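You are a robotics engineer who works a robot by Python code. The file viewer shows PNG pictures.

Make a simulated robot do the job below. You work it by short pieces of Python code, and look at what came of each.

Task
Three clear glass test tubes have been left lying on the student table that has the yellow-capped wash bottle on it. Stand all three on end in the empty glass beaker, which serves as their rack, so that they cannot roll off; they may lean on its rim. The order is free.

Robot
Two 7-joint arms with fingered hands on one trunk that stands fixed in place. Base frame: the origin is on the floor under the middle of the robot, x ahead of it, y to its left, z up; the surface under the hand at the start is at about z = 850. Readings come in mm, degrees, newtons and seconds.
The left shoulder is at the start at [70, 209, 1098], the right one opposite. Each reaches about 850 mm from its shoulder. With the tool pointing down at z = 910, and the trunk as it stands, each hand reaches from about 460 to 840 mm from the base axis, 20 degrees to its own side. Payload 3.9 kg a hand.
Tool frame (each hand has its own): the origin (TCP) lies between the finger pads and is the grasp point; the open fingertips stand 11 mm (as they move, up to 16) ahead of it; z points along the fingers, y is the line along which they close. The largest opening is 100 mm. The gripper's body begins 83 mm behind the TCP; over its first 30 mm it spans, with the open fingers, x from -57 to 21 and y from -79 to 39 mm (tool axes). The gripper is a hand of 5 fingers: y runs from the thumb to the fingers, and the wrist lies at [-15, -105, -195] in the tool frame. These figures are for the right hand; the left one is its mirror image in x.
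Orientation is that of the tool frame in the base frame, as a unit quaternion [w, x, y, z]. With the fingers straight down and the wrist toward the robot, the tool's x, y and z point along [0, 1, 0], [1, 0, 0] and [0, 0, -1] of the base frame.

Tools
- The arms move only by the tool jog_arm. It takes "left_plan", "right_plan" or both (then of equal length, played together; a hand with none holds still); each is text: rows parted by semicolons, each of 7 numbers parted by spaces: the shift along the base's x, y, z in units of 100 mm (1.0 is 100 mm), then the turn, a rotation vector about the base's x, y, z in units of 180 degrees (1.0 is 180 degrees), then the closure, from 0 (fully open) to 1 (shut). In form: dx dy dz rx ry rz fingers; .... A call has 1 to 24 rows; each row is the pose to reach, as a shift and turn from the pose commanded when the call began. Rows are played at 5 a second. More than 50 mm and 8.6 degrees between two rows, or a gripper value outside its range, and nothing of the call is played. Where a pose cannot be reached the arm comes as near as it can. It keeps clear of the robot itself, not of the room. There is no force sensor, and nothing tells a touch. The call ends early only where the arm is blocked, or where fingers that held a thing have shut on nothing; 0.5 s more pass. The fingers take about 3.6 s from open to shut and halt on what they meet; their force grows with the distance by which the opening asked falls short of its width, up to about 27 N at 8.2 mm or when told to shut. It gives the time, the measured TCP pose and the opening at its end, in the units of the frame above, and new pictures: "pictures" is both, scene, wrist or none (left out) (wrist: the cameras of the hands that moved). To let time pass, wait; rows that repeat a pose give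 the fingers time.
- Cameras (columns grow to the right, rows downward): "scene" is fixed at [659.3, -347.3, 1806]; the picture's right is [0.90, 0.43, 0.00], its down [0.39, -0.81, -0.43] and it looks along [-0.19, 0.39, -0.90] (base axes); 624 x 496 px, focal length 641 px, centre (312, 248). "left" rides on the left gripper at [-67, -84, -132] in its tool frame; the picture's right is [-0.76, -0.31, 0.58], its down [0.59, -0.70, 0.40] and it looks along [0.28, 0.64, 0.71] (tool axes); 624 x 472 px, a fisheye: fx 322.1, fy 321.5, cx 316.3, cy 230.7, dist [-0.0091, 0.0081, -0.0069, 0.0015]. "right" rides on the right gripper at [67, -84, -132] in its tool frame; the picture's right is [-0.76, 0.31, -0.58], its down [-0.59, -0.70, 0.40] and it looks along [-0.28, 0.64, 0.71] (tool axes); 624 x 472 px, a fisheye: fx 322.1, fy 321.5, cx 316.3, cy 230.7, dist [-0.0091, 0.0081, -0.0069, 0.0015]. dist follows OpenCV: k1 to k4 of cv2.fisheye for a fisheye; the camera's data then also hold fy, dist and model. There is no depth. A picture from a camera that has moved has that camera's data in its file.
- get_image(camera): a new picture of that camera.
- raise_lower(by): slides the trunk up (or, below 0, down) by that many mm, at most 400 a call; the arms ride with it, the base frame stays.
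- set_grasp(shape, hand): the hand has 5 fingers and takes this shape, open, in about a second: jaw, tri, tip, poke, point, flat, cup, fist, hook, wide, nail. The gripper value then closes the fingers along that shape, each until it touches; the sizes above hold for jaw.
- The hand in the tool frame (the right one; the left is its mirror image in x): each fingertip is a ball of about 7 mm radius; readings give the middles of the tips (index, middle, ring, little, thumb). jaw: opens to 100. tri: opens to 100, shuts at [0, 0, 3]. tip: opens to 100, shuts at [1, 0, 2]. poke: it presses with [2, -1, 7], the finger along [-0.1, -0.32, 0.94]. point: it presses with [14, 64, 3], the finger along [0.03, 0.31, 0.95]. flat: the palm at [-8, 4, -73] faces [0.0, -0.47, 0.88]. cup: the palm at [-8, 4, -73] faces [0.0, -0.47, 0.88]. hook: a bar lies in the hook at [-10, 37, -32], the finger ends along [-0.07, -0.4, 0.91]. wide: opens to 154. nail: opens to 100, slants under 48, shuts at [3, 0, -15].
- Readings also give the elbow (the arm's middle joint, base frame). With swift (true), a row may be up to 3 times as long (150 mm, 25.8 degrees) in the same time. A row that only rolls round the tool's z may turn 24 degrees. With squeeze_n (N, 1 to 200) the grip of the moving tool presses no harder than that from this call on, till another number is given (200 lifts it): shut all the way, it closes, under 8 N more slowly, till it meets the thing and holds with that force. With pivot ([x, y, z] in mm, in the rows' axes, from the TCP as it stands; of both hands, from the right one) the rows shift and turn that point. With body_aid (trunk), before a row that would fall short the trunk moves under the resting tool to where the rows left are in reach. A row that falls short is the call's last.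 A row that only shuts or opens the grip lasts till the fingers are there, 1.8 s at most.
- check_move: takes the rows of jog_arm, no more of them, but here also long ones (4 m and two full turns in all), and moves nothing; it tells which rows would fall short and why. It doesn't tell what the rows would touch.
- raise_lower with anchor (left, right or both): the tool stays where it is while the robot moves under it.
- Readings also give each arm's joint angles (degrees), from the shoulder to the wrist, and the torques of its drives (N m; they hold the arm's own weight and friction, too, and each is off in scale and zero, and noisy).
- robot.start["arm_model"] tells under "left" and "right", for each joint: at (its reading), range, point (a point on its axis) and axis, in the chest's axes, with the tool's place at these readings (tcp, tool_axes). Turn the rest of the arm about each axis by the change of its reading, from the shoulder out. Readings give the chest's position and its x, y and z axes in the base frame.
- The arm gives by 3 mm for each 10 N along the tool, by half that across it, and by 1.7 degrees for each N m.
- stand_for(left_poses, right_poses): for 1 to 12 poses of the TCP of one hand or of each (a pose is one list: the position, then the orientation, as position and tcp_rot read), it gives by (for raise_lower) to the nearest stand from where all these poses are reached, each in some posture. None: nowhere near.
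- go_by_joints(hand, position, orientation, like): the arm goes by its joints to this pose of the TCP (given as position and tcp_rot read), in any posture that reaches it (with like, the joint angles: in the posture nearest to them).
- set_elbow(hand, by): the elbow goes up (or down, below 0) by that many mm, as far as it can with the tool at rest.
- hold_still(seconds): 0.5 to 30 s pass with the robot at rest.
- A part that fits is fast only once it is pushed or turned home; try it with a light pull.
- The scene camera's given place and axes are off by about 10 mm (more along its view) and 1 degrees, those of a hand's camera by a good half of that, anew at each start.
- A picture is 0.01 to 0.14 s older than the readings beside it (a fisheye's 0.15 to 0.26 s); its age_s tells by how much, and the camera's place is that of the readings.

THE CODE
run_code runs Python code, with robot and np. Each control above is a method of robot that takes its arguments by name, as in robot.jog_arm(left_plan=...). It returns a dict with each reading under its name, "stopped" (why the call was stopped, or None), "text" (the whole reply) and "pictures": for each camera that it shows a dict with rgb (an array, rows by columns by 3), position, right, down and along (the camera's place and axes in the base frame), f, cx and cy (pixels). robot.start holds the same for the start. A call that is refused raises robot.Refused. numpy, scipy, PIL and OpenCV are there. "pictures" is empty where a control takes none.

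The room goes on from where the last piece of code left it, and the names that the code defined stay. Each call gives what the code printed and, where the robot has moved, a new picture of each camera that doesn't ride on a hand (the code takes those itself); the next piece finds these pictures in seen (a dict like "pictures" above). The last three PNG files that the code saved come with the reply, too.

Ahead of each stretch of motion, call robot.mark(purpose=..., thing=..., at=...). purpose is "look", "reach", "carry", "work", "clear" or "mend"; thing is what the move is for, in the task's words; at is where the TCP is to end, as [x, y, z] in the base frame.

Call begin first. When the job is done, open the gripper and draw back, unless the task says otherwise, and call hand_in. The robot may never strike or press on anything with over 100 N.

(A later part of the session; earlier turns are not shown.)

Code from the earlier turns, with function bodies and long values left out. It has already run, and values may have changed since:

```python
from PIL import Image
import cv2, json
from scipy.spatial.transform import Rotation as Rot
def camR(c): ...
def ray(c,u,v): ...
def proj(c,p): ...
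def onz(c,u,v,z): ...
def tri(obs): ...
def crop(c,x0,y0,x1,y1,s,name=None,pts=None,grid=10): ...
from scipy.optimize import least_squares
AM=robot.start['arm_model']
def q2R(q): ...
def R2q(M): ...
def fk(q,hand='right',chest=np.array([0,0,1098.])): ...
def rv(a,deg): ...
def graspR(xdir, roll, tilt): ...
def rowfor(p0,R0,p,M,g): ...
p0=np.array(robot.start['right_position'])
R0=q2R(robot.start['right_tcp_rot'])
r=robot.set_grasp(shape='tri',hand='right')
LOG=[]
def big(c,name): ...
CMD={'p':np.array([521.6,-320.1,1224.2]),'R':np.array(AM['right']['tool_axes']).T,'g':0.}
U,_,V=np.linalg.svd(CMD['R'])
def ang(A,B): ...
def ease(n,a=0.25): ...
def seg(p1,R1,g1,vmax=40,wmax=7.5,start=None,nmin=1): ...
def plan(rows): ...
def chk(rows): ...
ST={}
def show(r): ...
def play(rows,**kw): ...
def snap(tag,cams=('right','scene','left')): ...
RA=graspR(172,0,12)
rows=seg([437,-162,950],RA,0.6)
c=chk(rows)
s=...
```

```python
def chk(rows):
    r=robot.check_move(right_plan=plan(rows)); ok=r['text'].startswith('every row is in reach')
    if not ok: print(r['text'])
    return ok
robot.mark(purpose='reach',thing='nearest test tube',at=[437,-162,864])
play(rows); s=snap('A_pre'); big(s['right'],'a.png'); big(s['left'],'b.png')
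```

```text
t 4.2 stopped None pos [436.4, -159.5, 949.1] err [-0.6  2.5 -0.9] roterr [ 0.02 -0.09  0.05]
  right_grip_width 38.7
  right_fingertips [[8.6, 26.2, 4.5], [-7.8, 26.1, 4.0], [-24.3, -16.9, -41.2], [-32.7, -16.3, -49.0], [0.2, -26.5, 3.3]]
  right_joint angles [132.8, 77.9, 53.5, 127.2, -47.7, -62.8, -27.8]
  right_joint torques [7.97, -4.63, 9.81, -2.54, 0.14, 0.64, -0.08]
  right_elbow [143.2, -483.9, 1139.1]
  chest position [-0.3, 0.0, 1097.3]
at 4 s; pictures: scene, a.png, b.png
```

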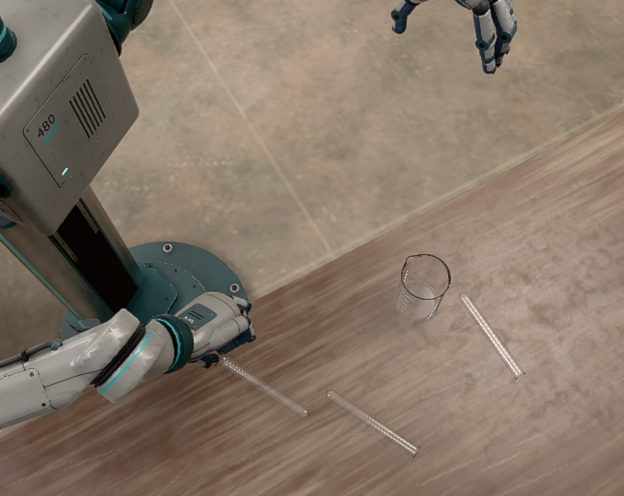

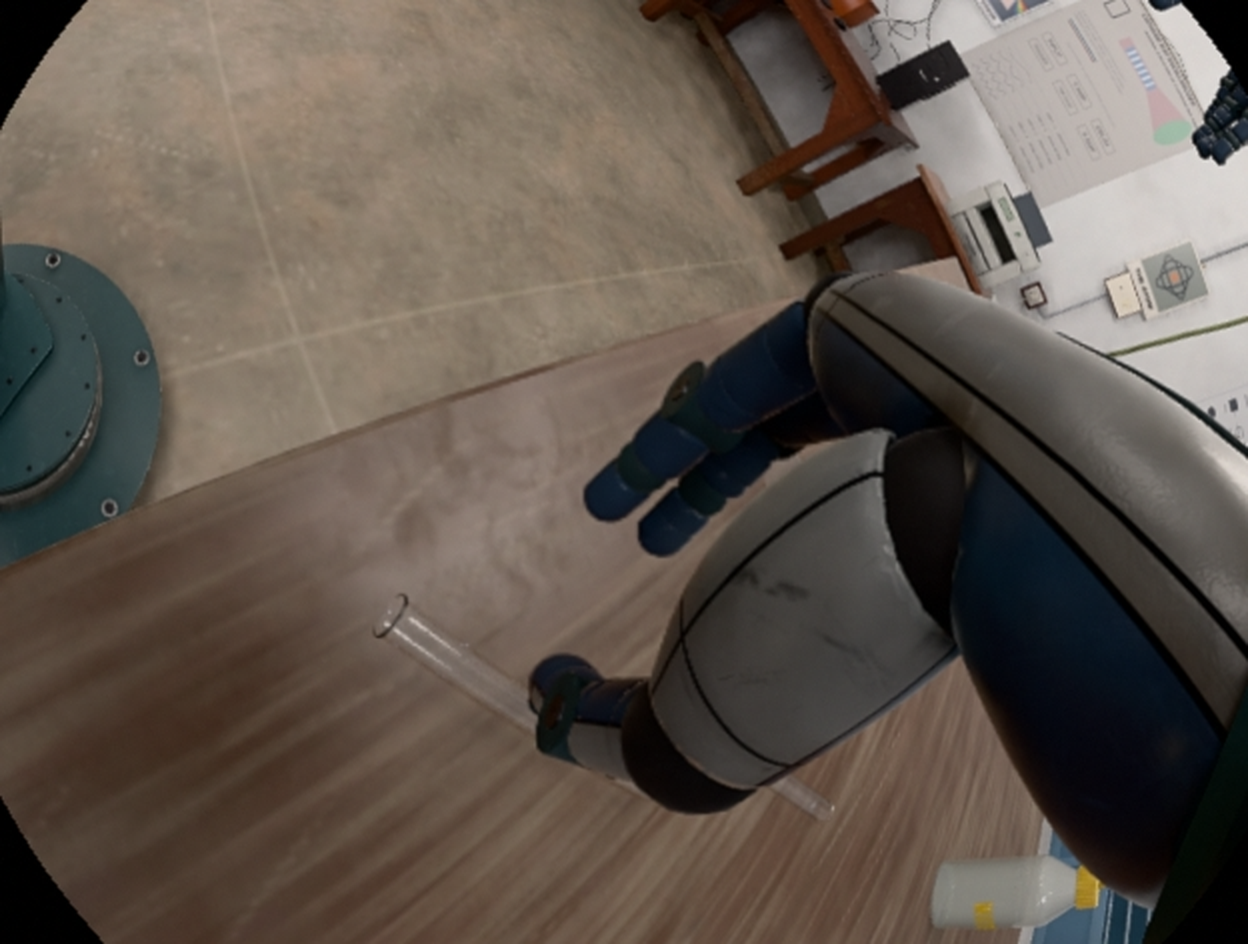

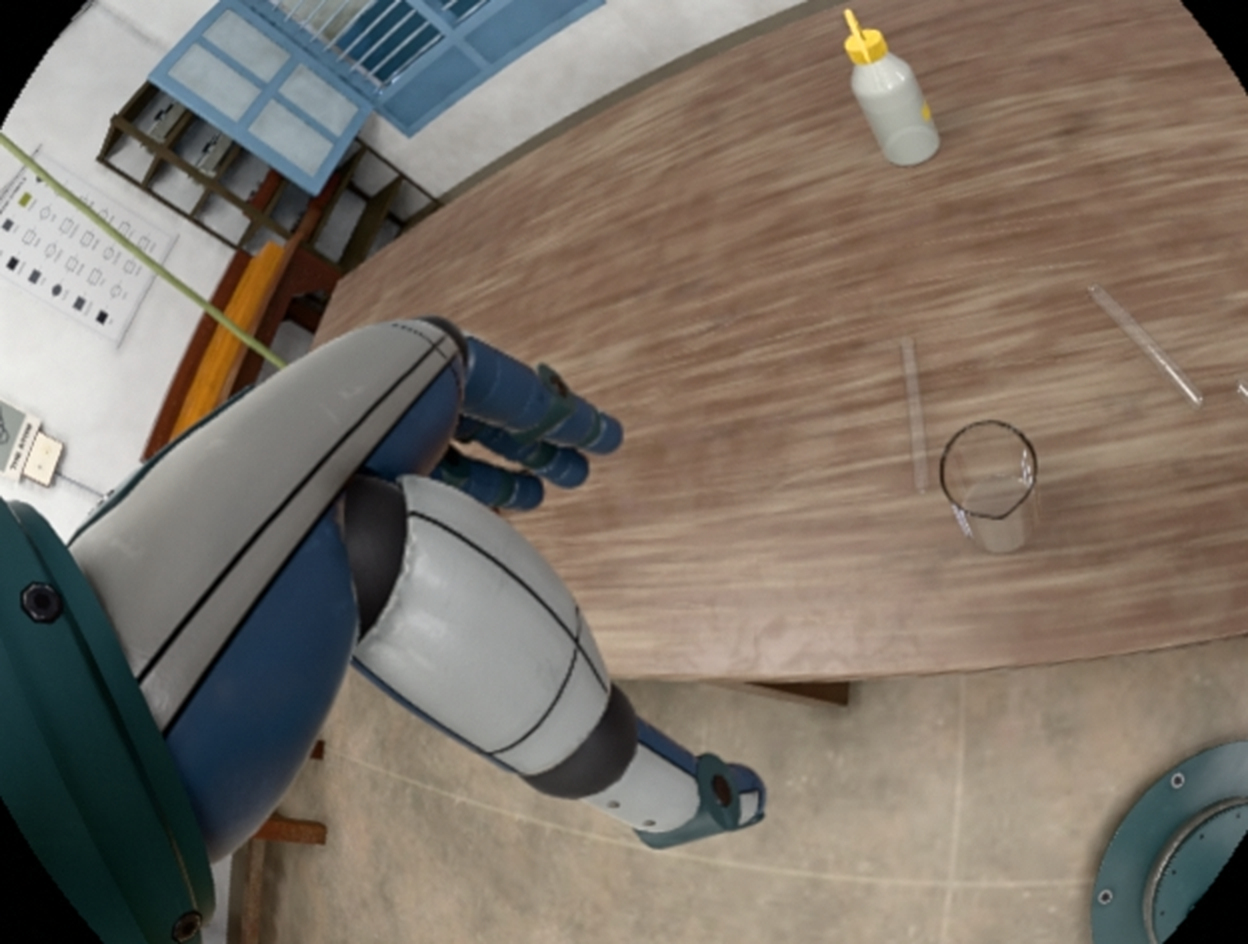

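```python
R1=LOG[1]['right'];R0c=LOG[0]['right'];S=LOG[0]['scene'];L=LOG[0]['left'];S1=LOG[1]['scene']
def tiles(items,name,h=14,s=9,cols=5):
    ims=[]
    for lab,c,u,v in items:
        x0=int(round(u))-h;y0=int(round(v))-h
        a=np.array(Image.fromarray(c['rgb']).crop((x0,y0,x0+2*h+1,y0+2*h+1)).resize(((2*h+1)*s,)*2,Image.BICUBIC)).astype(float)
        lo,hi=np.percentile(a,[.5,99.8]); a=np.clip((a-lo)/(hi-lo),0,1)**.8*255; a=np.ascontiguousarray(a.astype(np.uint8))
        X=int((u-x0+.5)*s);Y=int((v-y0+.5)*s); cv2.drawMarker(a,(X,Y),(0,255,0),cv2.MARKER_CROSS,s,1)
        cv2.putText(a,'%s %.1f,%.1f'%(lab,u,v),(3,14),0,.45,(255,255,0),1); ims.append(a)
    while len(ims)%cols: ims.append(np.zeros_like(ims[0]))
    Image.fromarray(np.vstack([np.hstack(ims[i:i+cols]) for i in range(0,len(ims),cols)])).save(name)
it=[('Am R1',R1,195,307.5),('Ab R1',R1,416,406),('b1 R1',R1,26,129.5),('b2 R1',R1,70.3,178.3),('b3 R1',R1,54.5,253.8),('seam R1',R1,149,169.5),
('b1 S',S,167.3,247.3),('b2 S',S,234.3,287.5),('b1 L',L,552.3,448),('b2 L',L,588.5,389.7),('seam L',L,475.5,440.5),
('Am R0',R0c,48.5,357.5),('Ab R0',R0c,104,279),('Am S',S,222,360),('Ab S',S,307.7,414.5),('Ab L',L,618.5,191),
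('Bb L',L,600.5,203),('Bm L',L,545.5,143),('Cb L',L,460,246.3),('Cm L',L,453.3,168.3),('Bb R0',R0c,87,257.5),('Bm R0',R0c,148,195.5),('Cb R0',R0c,37.5,133.5),('Cm R0',R0c,110.5,117)]
tiles(it,'a.png')
def tipsW(st,hand='right'): return np.array(st[hand+'_position'])+np.array(st[hand+'_fingertips'])@q2R(st[hand+'_tcp_rot']).T
it=[]
for c,st,h,n in [(R0c,LOG[0]['st'],'right','R0'),(R1,LOG[1]['st'],'right','R1'),(L,LOG[0]['st'],'left','L'),(S,LOG[0]['st'],'left','SL'),(S1,LOG[1]['st'],'right','SR'),(S,LOG[0]['st'],'right','SR0'),(R1,LOG[0]['st'],'left','R1L')]:
    for i in (0,1,4):
        u,v=proj(c,tipsW(st,h)[i])[0]
        if 0<u<624 and 0<v<496: it.append((n+str(i),c,u,v))
tiles(it,'b.png',h=22,s=6)
print(tri([(R1,195,307.5),(R0c,48.5,357.5)]),tri([(R1,416,406),(R0c,104,279)]))
```

```text
(array([ 414.04, -162.89,  854.23]), [9.2, 9.2]) (array([ 535.18, -196.3 ,  964.6 ]), [6.9, 6.9])
at 4 s; pictures: a.png, b.png
```

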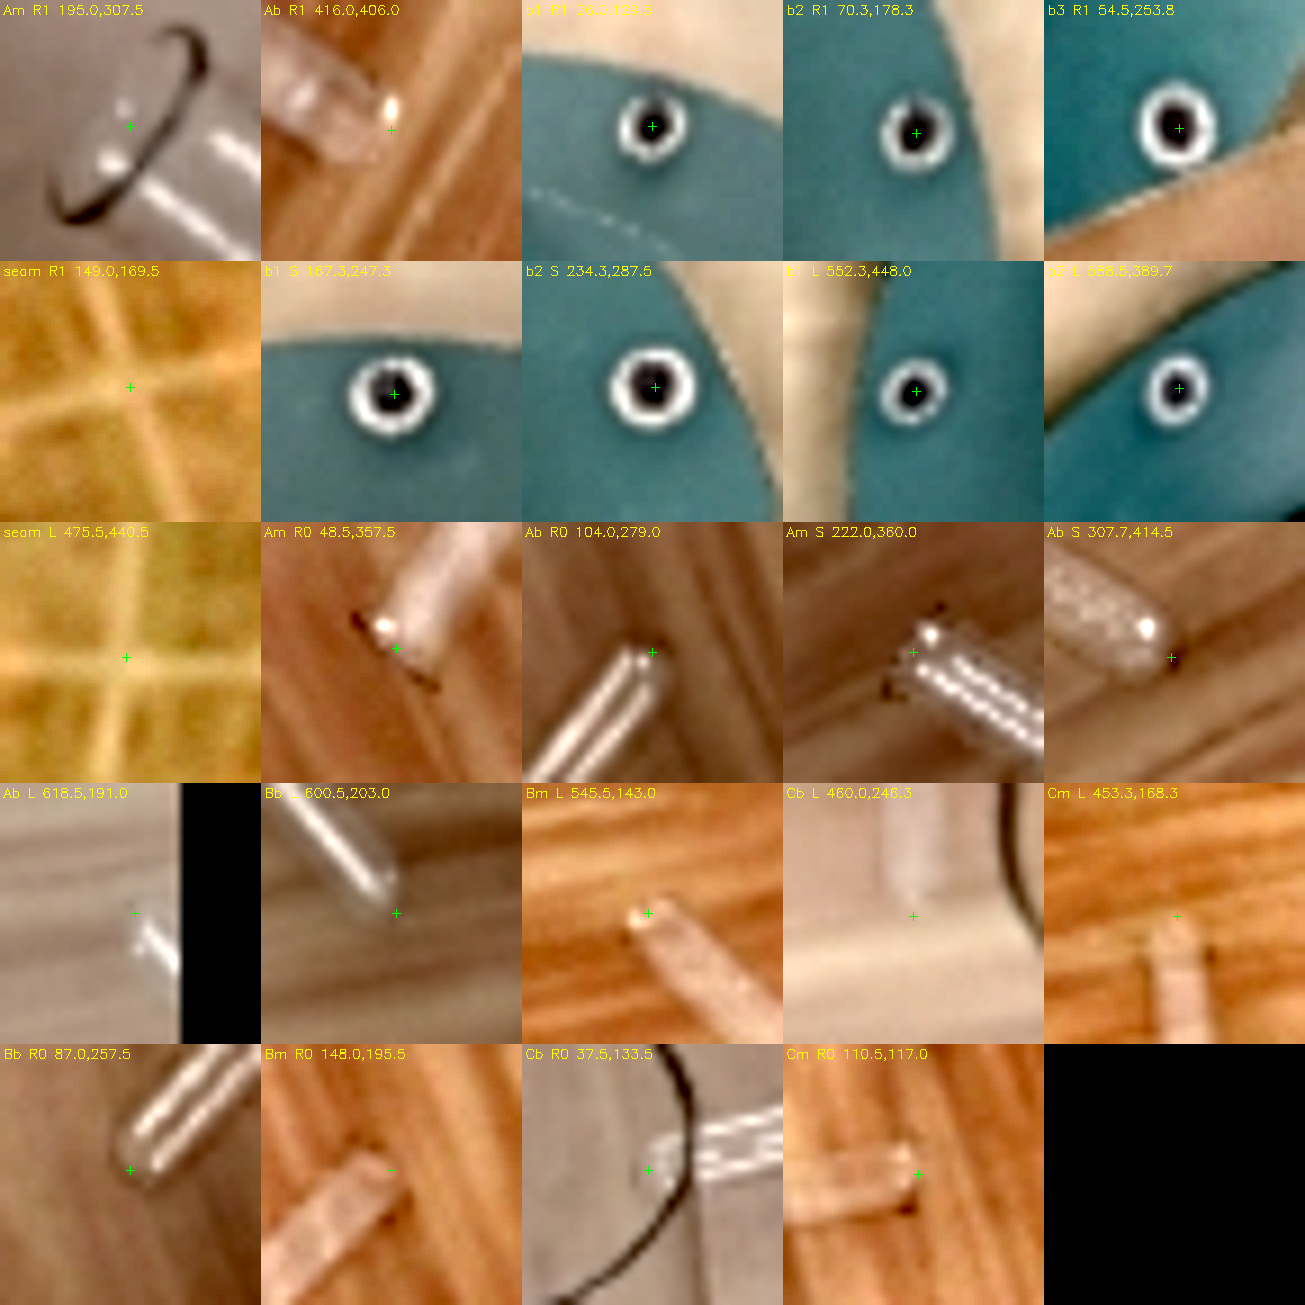

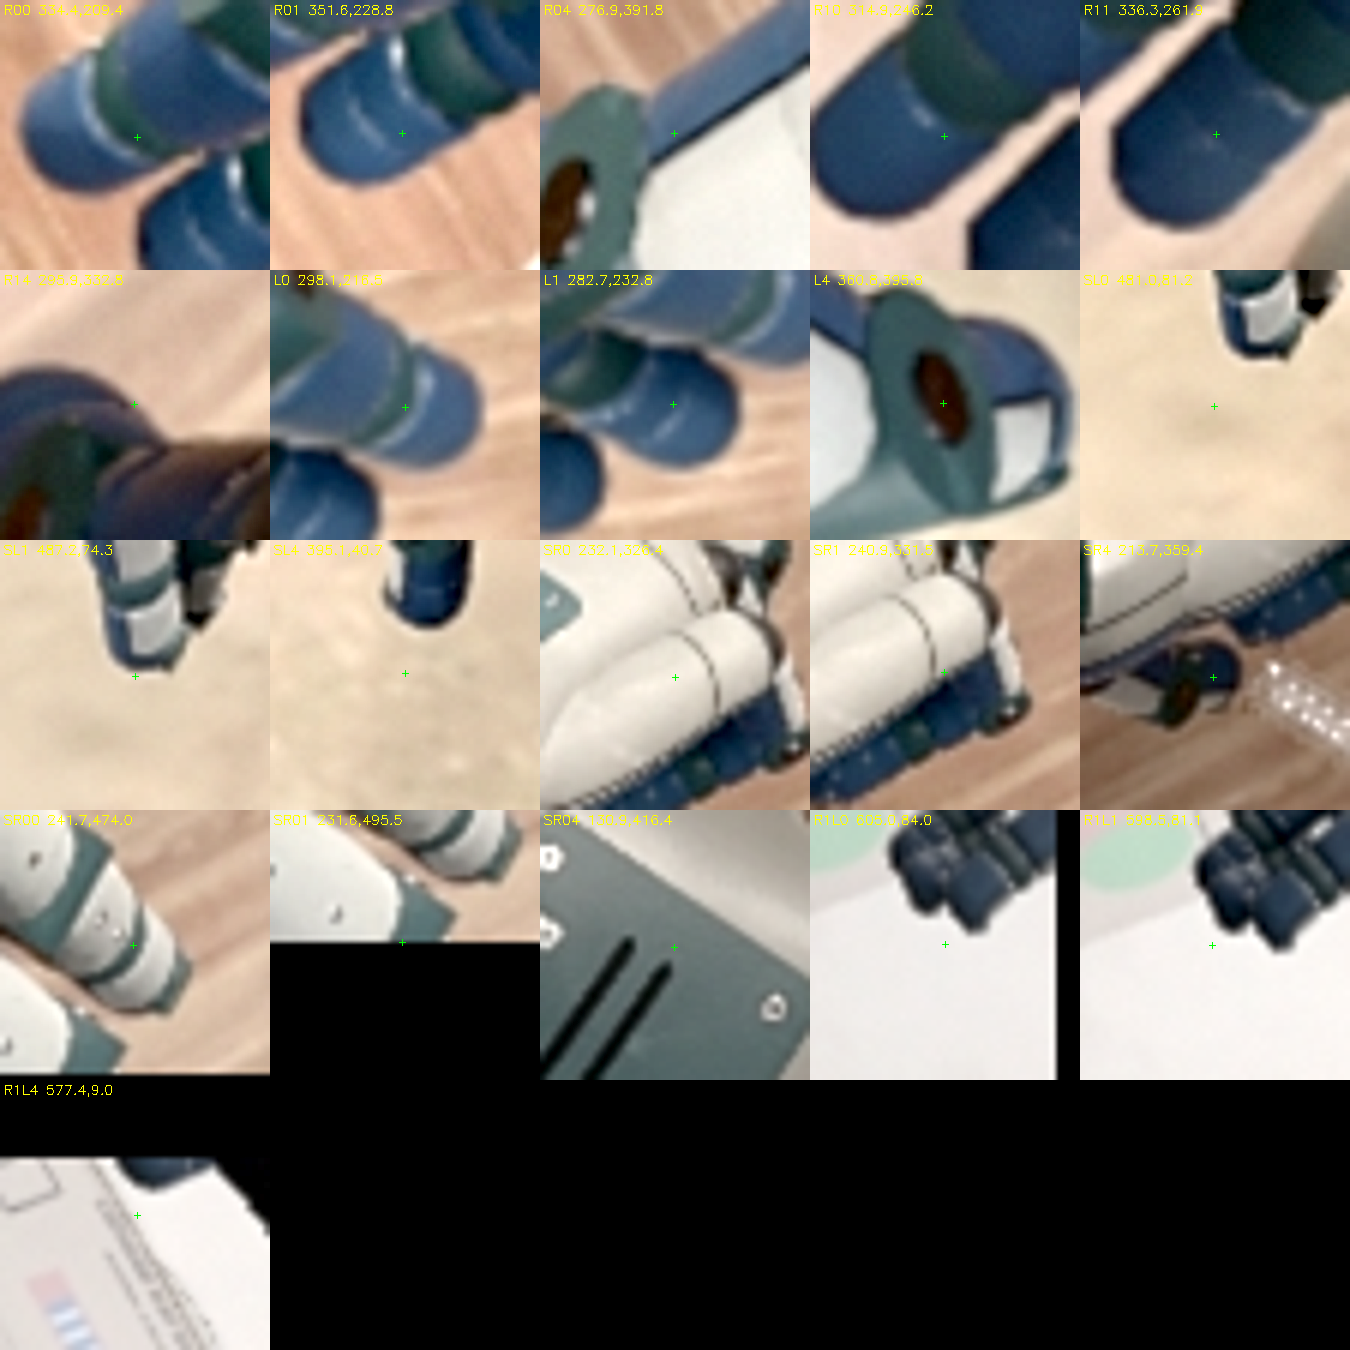

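```python
R0c['cam']='right';R1['cam']='right';L['cam']='left';S['cam']='scene';S1['cam']='scene'
CAL={'right':np.zeros(6),'left':np.zeros(6),'scene':np.zeros(6)}
def fix(c,cal=None):
    e=(cal or CAL)[c['cam']]; M=camR(c); d=dict(c)
    d['position']=np.array(c['position'])+M@e[:3]; M2=M@Rot.from_rotvec(np.radians(e[3:6])).as_matrix()
    d['right'],d['down'],d['along']=M2.T; return d
def snap(tag,cams=('right','scene','left')):
    out={'tag':tag,'st':ST.get('r')}
    for c in cams: out[c]=robot.get_image(camera=c)['pictures'][c]; out[c]['cam']=c
    LOG.append(out); return out
OBS={
'Am':[(S,222,359.7),(R0c,48.5,357.8),(R1,194.8,307.6)],
'Ab':[(S,307.7,414.5),(R0c,104.3,278.7),(L,618.2,190.5)],
'Bb':[(S,326,392),(R0c,86.7,257.8),(L,600.5,203)],
'Bm':[(S,416.3,452),(R0c,147.6,196.2),(L,545.7,143),(R1,414,406)],
'Cb':[(S,460.5,292.5),(R0c,37,133.5),(L,460,246.3)],
'Cm':[(S,519.7,375.7),(R0c,109.6,117.2),(L,453.3,169.3)],
'rim':[(S,425.2,276.5),(R0c,22,132.3),(L,493.7,233.7)],
'base':[(S,415.5,300.3),(R0c,29,168.3),(L,499.5,256.3)],
'b1':[(S,167.2,247.3),(R1,26,129.5),(L,552.1,448.1)],
'b2':[(S,234.1,287.5),(R1,70.3,178.3),(L,588.3,389.8)],
'seam':[(R1,148.7,169.5),(L,474.4,441.5)]}
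t0=tipsW(LOG[0]['st']);t1=tipsW(LOG[1]['st']);tl=tipsW(LOG[0]['st'],'left')
KN=[(R0c,t0[0],326.1,208.2,2),(R0c,t0[1],344.6,227.5,2),(R0c,t0[4],254.7,407,4),(R1,t1[0],304.6,248.2,2),(R1,t1[1],330,266.7,2),(R1,t1[4],281.3,345,4),
(L,tl[0],300.6,216.2,2),(L,tl[1],283.9,233.3,2),(L,tl[4],365,397.6,4),(S,tl[0],488.9,67.5,2),(S,tl[4],398.9,27.7,2),(S1,t1[4],213.7,358.6,2),(S,t0[0],242.9,478.2,2.5)]
def BA(OBS,KN,flat=('Am','Ab','Bb','Bm','Cb','Cm'),verbose=True,extra=None,sig=.6):
    names=list(OBS); x0=np.r_[np.concatenate([CAL[k] for k in ('right','left','scene')]),np.concatenate([tri([(fix(c),u,v) for c,u,v in OBS[n]])[0] for n in names]),858]
    def un(x): return {'right':x[:6],'left':x[6:12],'scene':x[12:18]},{n:x[18+3*i:21+3*i] for i,n in enumerate(names)}
    def f(x):
        cal,pt=un(x); r=[]; ch={}
        def F(c):
            if id(c) not in ch: ch[id(c)]=fix(c,cal)
            return ch[id(c)]
        for n in names:
            for c,u,v in OBS[n]: r+=list((proj(F(c),pt[n])[0]-[u,v])/sig)
        for c,p,u,v,sg in KN: r+=list((proj(F(c),p)[0]-[u,v])/sg)
        for n in flat: r.append((pt[n][2]-x[-1]-(0.5 if n[1]=='m' else -.5))/.5)
        r+=list((pt['rim'][:2]-pt['base'][:2])/.5); r.append((pt['b1'][2]-pt['b2'][2])/.5); r.append(pt['seam'][2]/1.); r.append((np.hypot(*pt['b1'][:2])-np.hypot(*pt['b2'][:2]))/1)
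        if extra: r+=list(extra(F,pt,x))
        r+=list(x[:18]/np.array([4]*3+[.5]*3+[4]*3+[.5]*3+[8,8,15]+[.8]*3))
        return np.array(r)
    o=least_squares(f,x0,loss='soft_l1',f_scale=1.5,x_scale='jac'); cal,pt=un(o.x); sd=np.sqrt(np.diag(np.linalg.inv(o.jac.T@o.jac)))
    if verbose:
        print('cost',o.cost,'ztube',o.x[-1],sd[-1]); 
        for i,k in enumerate(cal): print(k,cal[k],sd[6*i:6*i+6])
        for i,n in enumerate(names): print(n,pt[n],sd[18+3*i:21+3*i],np.array([proj(fix(c,cal),pt[n])[0]-[u,v] for c,u,v in OBS[n]]).round(1).tolist())
        print([ (proj(fix(c,cal),p)[0]-[u,v]).round(1).tolist() for c,p,u,v,sg in KN])
        for t in 'ABC': d=pt[t+'m']-pt[t+'b']; print(t,np.linalg.norm(d),np.degrees(np.arctan2(d[1],d[0])))
    return cal,pt
cal,PT=BA(OBS,[])
cal,PT=BA(OBS,KN); CAL.update(cal)
```

```text
cost 471.09601714108317 ztube 858.034461981522 5.770138263689308
right [ 8.97  5.3  14.74  1.04 -0.33  0.5 ] [3.74 2.85 3.68 0.43 0.25 0.36]
left [-14.85 -11.01  -0.13  -1.16   0.51   0.73] [7.93 5.25 3.61 0.45 0.34 0.41]
scene [ 0.36 -1.56 13.58 -0.31  0.07  0.26] [5.92 5.45 9.22 0.31 0.37 0.44]
Am [ 425.   -164.86  858.49] [1.73 1.97 5.79] [[0.1, 0.6], [0.2, 0.7], [0.3, -0.4]]
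Ab [ 573.85 -182.55  857.56] [2.88 2.17 5.77] [[-0.5, -0.2], [0.5, -0.1], [-0.5, 0.1]]
Bb [ 584.91 -141.14  857.46] [3.02 2.56 5.78] [[0.2, -0.5], [0.1, 0.4], [-0.0, -0.5]]
Bm [ 735.14 -164.76  858.75] [4.62 3.16 5.77] [[0.3, -0.0], [-0.5, -0.2], [0.0, -0.1], [-0.7, 0.4]]
Cb [710.55  89.89 857.33] [4.94 5.49 5.81] [[0.1, -0.5], [-0.5, -0.1], [0.3, -1.3]]
Cm [833.5    0.39 858.63] [5.99 5.17 5.8 ] [[-0.3, 0.3], [0.4, -0.2], [-0.3, 0.8]]
rim [651.75  51.15 943.34] [4.2  4.9  5.98] [[0.1, 0.2], [-0.1, -0.4], [0.1, 0.5]]
base [651.75  51.27 847.3 ] [4.2  4.89 6.47] [[0.1, -0.0], [-0.3, 0.4], [-0.0, -0.6]]
b1 [127.54 169.23 354.41] [11.12  6.09 14.  ] [[39.9, -1.2], [46.7, 1.2], [18.3, 15.5]]
b2 [202.77  71.21 354.47] [ 5.49  7.23 13.99] [[-19.5, 3.9], [-0.5, -0.1], [-1.5, 34.0]]
seam [338.03 449.56  -0.13] [7.91 8.21 1.01] [[0.0, -1.7], [0.2, -1.7]]
[]
A 149.8975391173527 173.2245647675883
B 152.08258244396887 -8.937304184901695
C 152.08050016681815 -36.052864833042904
cost 482.7250708206753 ztube 859.2655860511469 1.866083399781177
right [ 6.65  2.12 16.08  0.56 -0.42 -0.04] [0.82 0.97 1.52 0.22 0.19 0.14]
left [-2.89 -3.13  2.12 -0.7   0.31  0.21] [1.18 1.41 2.2  0.29 0.23 0.14]
scene [-0.45 -0.69 27.52 -0.39 -0.15  0.18] [3.74 3.38 2.49 0.2  0.26 0.19]
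Am [ 422.52 -165.37  859.64] [0.8  0.82 1.89] [[-0.1, -0.0], [0.1, 0.6], [0.3, -0.1]]
Ab [ 570.09 -182.97  858.77] [1.17 0.99 1.92] [[-0.3, -0.2], [0.4, -0.1], [-0.3, 0.1]]
Bb [ 580.85 -142.1   858.68] [1.21 1.06 1.92] [[0.4, -0.6], [0.1, 0.5], [0.1, -0.5]]
Bm [ 728.86 -165.11  860.13] [1.57 1.3  1.9 ] [[0.5, 0.0], [-0.7, -0.3], [0.0, 0.0], [-1.5, 0.6]]
Cb [703.52  85.12 858.55] [1.7  1.72 1.92] [[-0.0, -0.5], [-0.4, -0.1], [0.2, -1.3]]
Cm [824.81  -2.61 859.84] [1.96 1.77 1.92] [[-0.3, 0.3], [0.4, -0.4], [-0.2, 0.9]]
rim [645.82  47.32 943.43] [1.33 1.22 1.94] [[-0.1, -0.0], [-0.2, 0.2], [-0.3, -0.2]]
base [645.83  47.34 848.59] [1.36 1.26 2.44] [[0.1, -0.2], [-0.2, 0.5], [-0.2, -0.4]]
b1 [132.46 166.85 350.75] [10.73  6.3  18.59] [[43.3, -0.3], [48.6, 0.4], [15.9, 17.7]]
b2 [204.96  65.3  350.81] [ 4.61  7.47 18.58] [[-17.8, 5.9], [-0.4, -0.1], [-2.2, 35.8]]
seam [342.44 434.05  -0.14] [4.82 4.37 1.01] [[0.1, -1.5], [0.3, -1.2]]
[[0.7, -1.2], [1.3, 0.8], [3.5, 0.4], [-0.1, -1.4], [-1.8, -2.6], [-0.4, -2.8], [0.2, 1.3], [1.2, 0.6], [1.3, 1.6], [0.7, 2.4], [0.9, 0.7], [-0.6, 0.6], [-1.7, 3.7]]
A 148.62180414011183 173.19959272221783
B 149.79609106111582 -8.838829132052508
C 149.7000721183452 -35.88081745511923
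at 4 s; pictures: none, as the robot has not moved
```

```python
for n,c,u,v in [('S',S,167.2,247.3),('S',S,234.1,287.5),('R1',R1,26,129.5),('R1',R1,70.3,178.3),('R1',R1,54.2,253.6),('L',L,552.1,448.1),('L',L,588.3,389.8)]:
    p=onz(c,u,v,30); print(n,p,np.hypot(*p[:2]),np.degrees(np.arctan2(p[1],p[0])))
```

```text
S [-109.02  233.3    30.  ] 257.51771134505617 115.04561462473242
S [140.15 204.25  30.  ] 247.71067317540368 55.54209315835717
R1 [-106.11  218.92   30.  ] 243.28263728351024 115.86004850707393
R1 [139.14 189.14  30.  ] 234.80525556963656 53.65986593544906
R1 [236.2  -39.84  30.  ] 239.5325323481239 -9.574500397263074
L [144.69 189.92  30.  ] 238.75407754418794 52.69904893184017
L [242.72 -38.39  30.  ] 245.73526683953875 -8.988870154374942
at 4 s; pictures: none, as the robot has not moved
```

```python
OBS['b1']=[(S,167.2,247.3),(R1,26,129.5)]
OBS['b2']=[(S,234.1,287.5),(R1,70.3,178.3),(L,552.1,448.1)]
OBS['b3']=[(R1,54.2,253.6),(L,588.3,389.8)]
def ex(F,pt,x): return [(pt['b3'][2]-pt['b2'][2])/.5,(np.hypot(*pt['b3'][:2])-np.hypot(*pt['b2'][:2]))/1,(np.linalg.norm(pt['b3']-pt['b2'])-np.hypot(*pt['b2'][:2]))/1,(np.linalg.norm(pt['b1']-pt['b2'])-np.hypot(*pt['b2'][:2]))/1]
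cal,PT=BA(OBS,[],extra=ex)
cal,PT=BA(OBS,KN,extra=ex); CAL.update(cal)
```

```text
cost 19.14793958601154 ztube 864.619381959661 4.564488268242308
right [10.4   2.96 12.91  0.54 -0.28  0.4 ] [2.86 2.13 3.03 0.3  0.13 0.16]
left [-2.49 -6.12 -0.01 -0.22  0.15  0.43] [3.33 3.22 3.41 0.23 0.24 0.21]
scene [-1.2   4.29 20.49 -0.04 -0.04  0.46] [3.5  3.64 4.89 0.18 0.14 0.28]
Am [ 423.36 -166.57  865.01] [0.99 1.18 4.58] [[-0.1, 0.3], [0.3, 0.6], [0.4, -0.3]]
Ab [ 570.88 -184.58  864.07] [1.49 1.29 4.57] [[-0.2, -0.2], [0.5, -0.4], [0.2, 0.1]]
Bb [ 581.88 -143.8   864.  ] [1.45 1.47 4.58] [[0.4, -0.5], [0.1, 0.2], [0.5, -0.4]]
Bm [ 729.64 -167.87  865.4 ] [2.22 1.79 4.56] [[0.4, 0.1], [-0.7, -0.3], [0.2, 0.2], [-0.7, 0.5]]
Cb [705.84  82.69 863.99] [1.83 2.91 4.61] [[-0.0, -0.2], [-0.4, -0.0], [0.1, -0.7]]
Cm [826.61  -5.8  865.26] [2.46 2.9  4.59] [[-0.3, 0.5], [0.3, -0.3], [-0.3, 1.5]]
rim [647.74  44.76 949.27] [1.64 2.57 4.85] [[-0.3, 0.1], [-0.1, 0.1], [-0.4, -0.2]]
base [647.76  44.79 855.51] [1.62 2.57 5.15] [[0.1, 0.0], [-0.2, 0.2], [-0.0, -0.2]]
b1 [-95.3  224.45  53.47] [1.86 1.89 6.59] [[0.1, 0.1], [0.1, -0.1]]
b2 [146.98 194.69  53.47] [1.67 1.71 6.59] [[-0.1, -0.2], [0.1, 0.1], [-0.1, -0.2]]
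seam [349.09 437.52  -0.03] [3.52 3.36 1.  ] [[0.2, 0.1], [0.2, 0.2]]
b3 [242.17 -30.11  53.47] [1.6  1.78 6.6 ] [[-0.1, -0.1], [-0.2, 0.2]]
[]
A 148.6240844546785 173.03950192534043
B 149.7127126490013 -9.252020247464584
C 149.72075250304397 -36.2284935654895
cost 26.298333801777886 ztube 859.4158964476858 1.5101671564335295
right [ 6.42  1.86 15.25  0.49 -0.25  0.13] [0.69 0.9  1.33 0.2  0.12 0.11]
left [-1.58 -0.81  2.47 -0.15  0.1   0.22] [1.08 1.03 2.05 0.19 0.18 0.11]
scene [-1.8   3.43 25.07 -0.14 -0.    0.29] [1.96 2.18 2.25 0.13 0.11 0.17]
Am [ 422.68 -165.19  859.65] [0.73 0.68 1.54] [[-0.4, -0.1], [0.1, 1.0], [0.7, -0.0]]
Ab [ 571.08 -183.12  858.9 ] [0.91 0.82 1.57] [[-0.1, -0.3], [0.5, -0.2], [0.0, 0.1]]
Bb [ 582.01 -142.23  858.82] [0.95 0.88 1.57] [[0.6, -0.5], [0.1, 0.4], [0.4, -0.4]]
Bm [ 730.13 -165.97  860.38] [1.23 1.05 1.56] [[0.6, 0.2], [-0.6, -0.3], [0.1, 0.4], [-1.4, 0.5]]
Cb [705.48  84.89 858.75] [1.14 1.34 1.57] [[0.0, -0.2], [-0.5, -0.1], [0.2, -0.8]]
Cm [826.7   -3.35 860.04] [1.37 1.46 1.58] [[-0.2, 0.5], [0.3, -0.4], [-0.2, 1.6]]
rim [647.4   46.94 943.94] [0.94 0.99 1.75] [[-0.1, 0.1], [-0.2, 0.2], [-0.4, -0.3]]
base [647.45  46.93 849.86] [0.95 1.01 2.12] [[0.1, -0.0], [-0.3, 0.3], [0.0, -0.2]]
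b1 [-95.58 224.3   43.98] [1.75 1.81 4.93] [[0.1, 0.1], [0.3, -0.1]]
b2 [147.03 194.82  43.98] [1.48 1.71 4.93] [[-0.2, -0.0], [0.3, 0.1], [-0.3, -0.2]]
seam [349.5  434.44  -0.13] [3.11 2.9  1.  ] [[0.5, -0.2], [0.6, 0.0]]
b3 [242.3  -30.38  43.97] [1.61 1.58 4.95] [[-0.2, -0.2], [-0.3, 0.3]]
[[0.0, -1.0], [0.6, 0.7], [4.1, -0.2], [-0.6, -1.3], [-2.3, -2.7], [-0.3, -3.1], [-0.8, 0.6], [0.3, 0.1], [-0.1, 1.0], [-1.1, 2.0], [-0.4, 0.8], [-0.9, 0.3], [-1.1, 0.9]]
A 149.47566600867125 173.11077104401792
B 150.02042757739946 -9.105301789810433
C 149.9336041936498 -36.05090954070662
at 4 s; pictures: none, as the robot has not moved
```

```python
uA=PT['Ab']-PT['Am'];uA/=np.linalg.norm(uA); gA=PT['Am']+23*uA; print(gA)
RA=graspR(173.1,0,10)
rows=seg([gA[0]+.3,gA[1]-1.2,884],RA,0.65,vmax=18)
r=play(rows); s=snap('A_low'); R2=s['right']; big(R2,'a.png')
def tubepts(m,b,rad=7.5,c=None,n=16):
    out=[];u=(b-m)/np.linalg.norm(b-m)
    for t in np.linspace(0,1,n):
        p=m+(b-m)*t; w=np.cross(u,p-c['position']); w/=np.linalg.norm(w); out+=[p+rad*w,p-rad*w]
    return np.array(out)
c=fix(R2); crop(R2,200,220,380,400,6,'b.png',pts=proj(c,np.vstack([tubepts(PT['Am'],PT['Ab'],7.5,c),PT['Am'],tipsW(r)])))
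```

```text
[ 445.52 -167.95  859.54]
t 5.7 stopped None pos [446.0, -168.1, 883.3] err [ 0.18  1.05 -0.7 ] roterr [ 0.14 -0.24 -0.11]
  right_grip_width 35.1
  right_fingertips [[8.8, 24.2, 4.5], [-9.3, 24.9, 4.4], [-22.6, -16.9, -40.8], [-32.7, -16.3, -49.0], [-0.3, -25.3, 2.5]]
  right_joint angles [125.3, 76.2, 48.9, 123.9, -51.3, -54.3, -37.4]
  right_joint torques [8.65, -3.92, 10.08, -0.91, -0.01, 0.7, -0.06]
  right_elbow [155.0, -480.8, 1134.8]
  chest position [-0.3, 0.0, 1097.3]
at 6 s; pictures: scene, a.png, b.png
```

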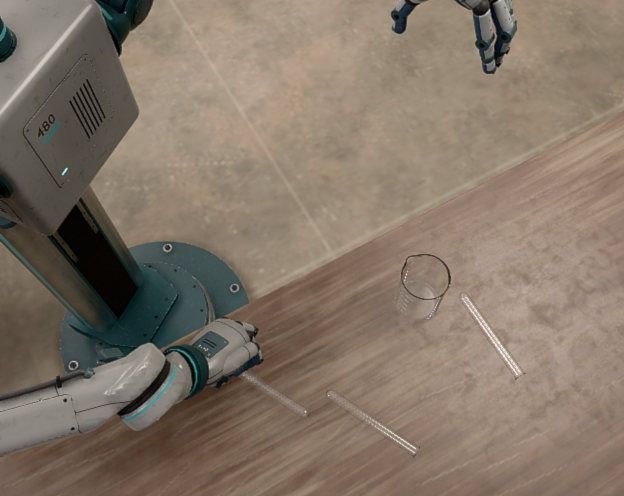

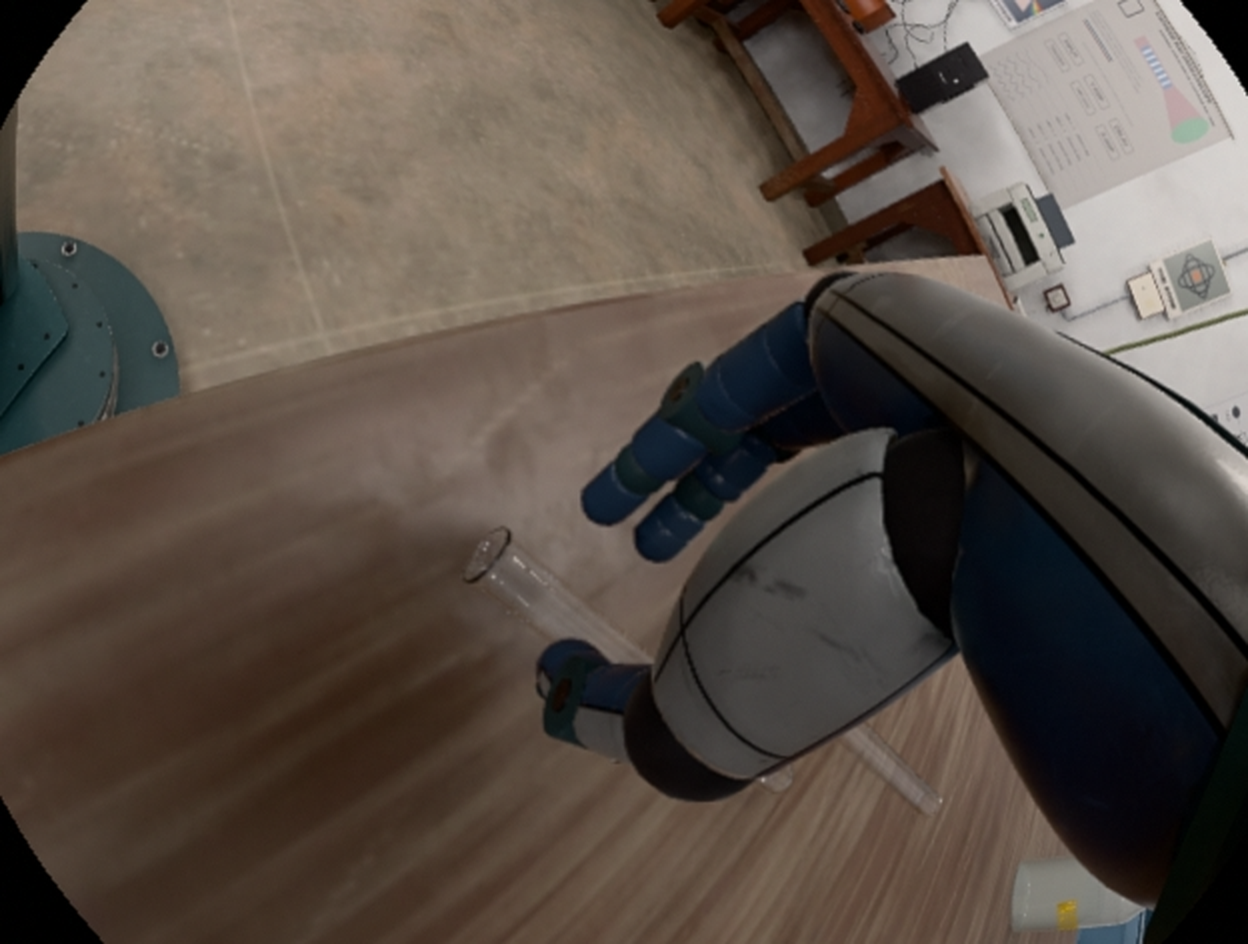

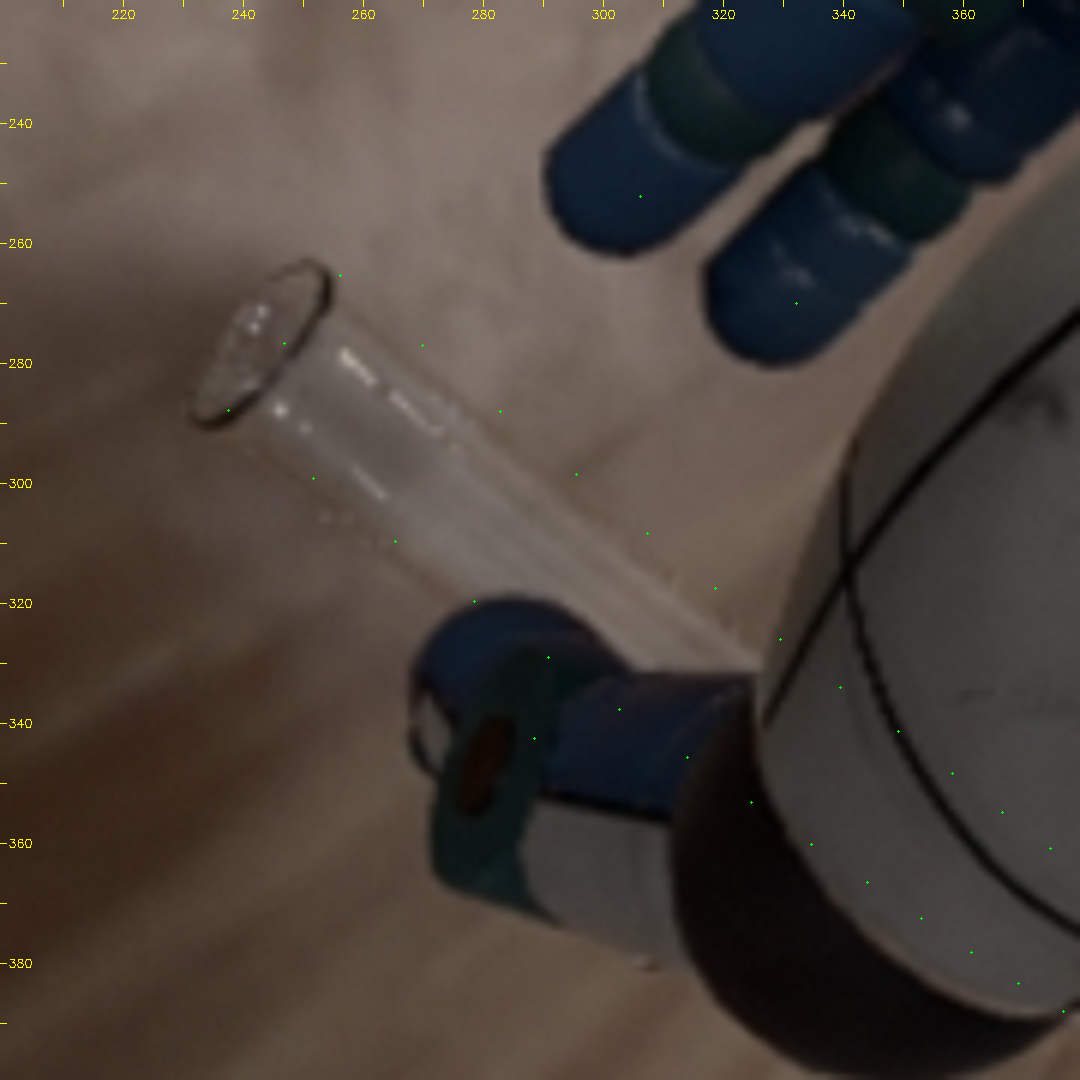

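```python
for s in LOG:
    st=s['st'];M=q2R(st['right_tcp_rot']);c=s['right']; print((c['position']-np.array(st['right_position']))@M, (M.T@camR(c)).round(4).tolist())
tiles([('Am',R2,243.2,276.8),('Ab',R2,392,392),('Bm',R2,466,401),('b1',R2,34,123.8),('b2',R2,79.6,174)],'a.png',h=18,s=7)
OBS['Am'].append((R2,243.2,276.8));OBS['Bm'].append((R2,466,401));OBS['b1'].append((R2,34,123.8));OBS['b2'].append((R2,79.6,174))
t2=tipsW(LOG[2]['st'])
KN+=[(R2,t2[0],302,250.3,2),(R2,t2[1],328,269.2,2),(R2,t2[4],285,335.5,3)]
cal,PT=BA(OBS,KN,extra=ex); CAL.update(cal)
```

```text
[  66.67  -85.89 -131.3 ] [[-0.7563, -0.5897, -0.2834], [0.3074, -0.7027, 0.6416], [-0.5775, 0.3981, 0.7127]]
[  65.95  -86.   -131.78] [[-0.7551, -0.5908, -0.2843], [0.309, -0.703, 0.6405], [-0.5783, 0.3958, 0.7134]]
[  68.46  -86.38 -132.  ] [[-0.7569, -0.5891, -0.283], [0.3072, -0.7029, 0.6415], [-0.5768, 0.3986, 0.713]]
cost 38.02960416328373 ztube 858.5760713377591 1.22596006183969
right [ 7.19  2.03 14.24  0.47 -0.21  0.15] [0.62 0.8  1.14 0.19 0.1  0.1 ]
left [-1.71 -0.81  2.72 -0.17  0.11  0.22] [1.07 1.   2.03 0.19 0.18 0.11]
scene [-1.67  4.79 23.87 -0.07 -0.    0.29] [1.95 2.11 2.21 0.12 0.1  0.17]
Am [ 422.76 -165.46  858.72] [0.63 0.65 1.27] [[-0.3, 0.0], [0.4, 0.7], [-0.6, -0.3], [1.5, 0.0]]
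Ab [ 571.21 -183.35  858.06] [0.9  0.81 1.3 ] [[-0.2, -0.2], [0.5, -0.3], [0.1, 0.2]]
Bb [ 582.17 -142.36  857.98] [0.92 0.85 1.3 ] [[0.5, -0.5], [0.1, 0.3], [0.4, -0.3]]
Bm [ 730.6  -166.12  859.55] [1.16 1.   1.26] [[0.6, 0.2], [-0.8, -0.3], [0.1, 0.4], [-2.7, 0.1], [0.1, 0.4]]
Cb [705.92  85.23 857.95] [1.08 1.28 1.3 ] [[0.0, -0.2], [-0.5, -0.0], [0.1, -0.7]]
Cm [827.37  -3.26 859.23] [1.26 1.43 1.32] [[-0.2, 0.6], [0.2, -0.3], [-0.2, 1.6]]
rim [647.66  47.1  943.65] [0.91 0.96 1.67] [[-0.1, -0.0], [-0.2, 0.3], [-0.4, -0.4]]
base [647.71  47.1  849.43] [0.92 0.98 2.  ] [[0.1, -0.1], [-0.3, 0.3], [-0.0, -0.2]]
b1 [-95.56 224.61  46.92] [1.62 1.75 4.22] [[0.0, 0.0], [0.3, -0.6], [-0.0, 0.6]]
b2 [147.19 194.99  46.92] [1.44 1.59 4.22] [[-0.2, -0.1], [0.3, -0.3], [-0.3, -0.0], [0.2, 0.7]]
seam [349.92 434.79  -0.12] [2.93 2.78 1.  ] [[0.4, -0.2], [0.5, -0.0]]
b3 [242.65 -30.41  46.9 ] [1.52 1.53 4.24] [[-0.2, -0.5], [-0.2, 0.2]]
[[-1.5, -1.3], [-1.0, 0.3], [2.6, -1.9], [-2.1, -1.9], [-3.9, -3.3], [-1.9, -4.3], [-0.6, 0.5], [0.4, 0.0], [0.3, 1.2], [-1.5, 2.0], [-0.7, 0.9], [-0.8, -0.0], [-1.1, -0.3], [2.8, 1.4], [2.6, 0.2], [2.0, 5.8]]
A 149.52745378928026 173.12650627945266
B 150.3319005011839 -9.094403214033756
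C 150.27503816523625 -36.073654464186816
at 6 s; pictures: a.png
```

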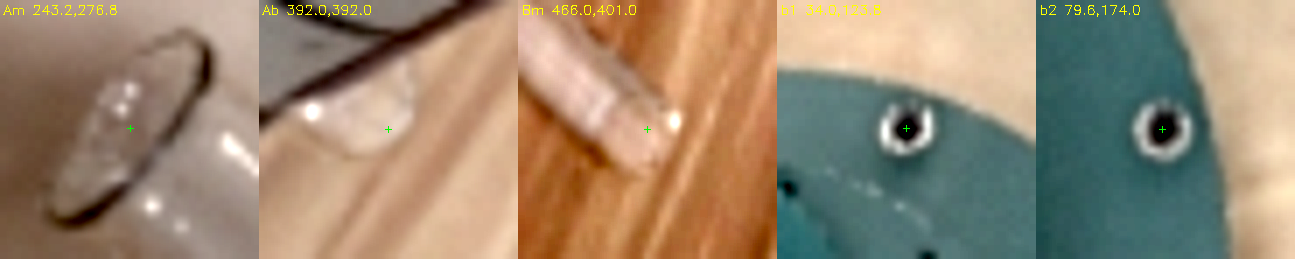

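```python
rows=seg([445.8,-168.8,863],RA,0.68,vmax=8)
rows+=[(rows[-1][0],RA,1.0)]
r=play(rows,squeeze_n=10); s=snap('A_grip'); R3=s['right']; big(R3,'a.png')
c=fix(R3); crop(R3,220,200,400,380,6,'b.png',pts=proj(c,np.vstack([tubepts(PT['Am'],PT['Ab'],7.5,c),PT['Am'],tipsW(r)])))
print(r['text'][-300:])
```

```text
t 8.4 stopped None pos [445.2, -167.6, 864.4] err [-0.6  1.2  1.4] roterr [-0.08  0.   -0.13]
  right_grip_width 13.5
  right_fingertips [[9.3, 13.4, 3.9], [-8.7, 13.3, 4.2], [-23.0, -19.3, -47.0], [-31.3, -16.3, -55.8], [-0.2, -13.5, 3.0]]
  right_joint angles [123.2, 75.0, 47.6, 123.4, -53.3, -51.1, -39.0]
  right_joint torques [8.11, -4.31, 10.05, -1.21, 0.11, 0.71, -0.12]
  right_elbow [160.9, -481.1, 1133.9]
  chest position [-0.3, 0.0, 1097.3]
rques: [8.11, -4.31, 10.05, -1.21, 0.11, 0.71, -0.12]
right_elbow: [160.9, -481.1, 1133.9]
right joints allow a turn about the tool's z of: [60.0, -220.0]
trunk travel left (down, up): [-740.0, 100.0]
chest position: [-0.3, 0.0, 1097.3]
chest axes: [[1.0, 0.0, 0.0], [0.0, 1.0, 0.0], [0.0, 0.0, 1.0]]
at 8 s; pictures: scene, a.png, b.png
```

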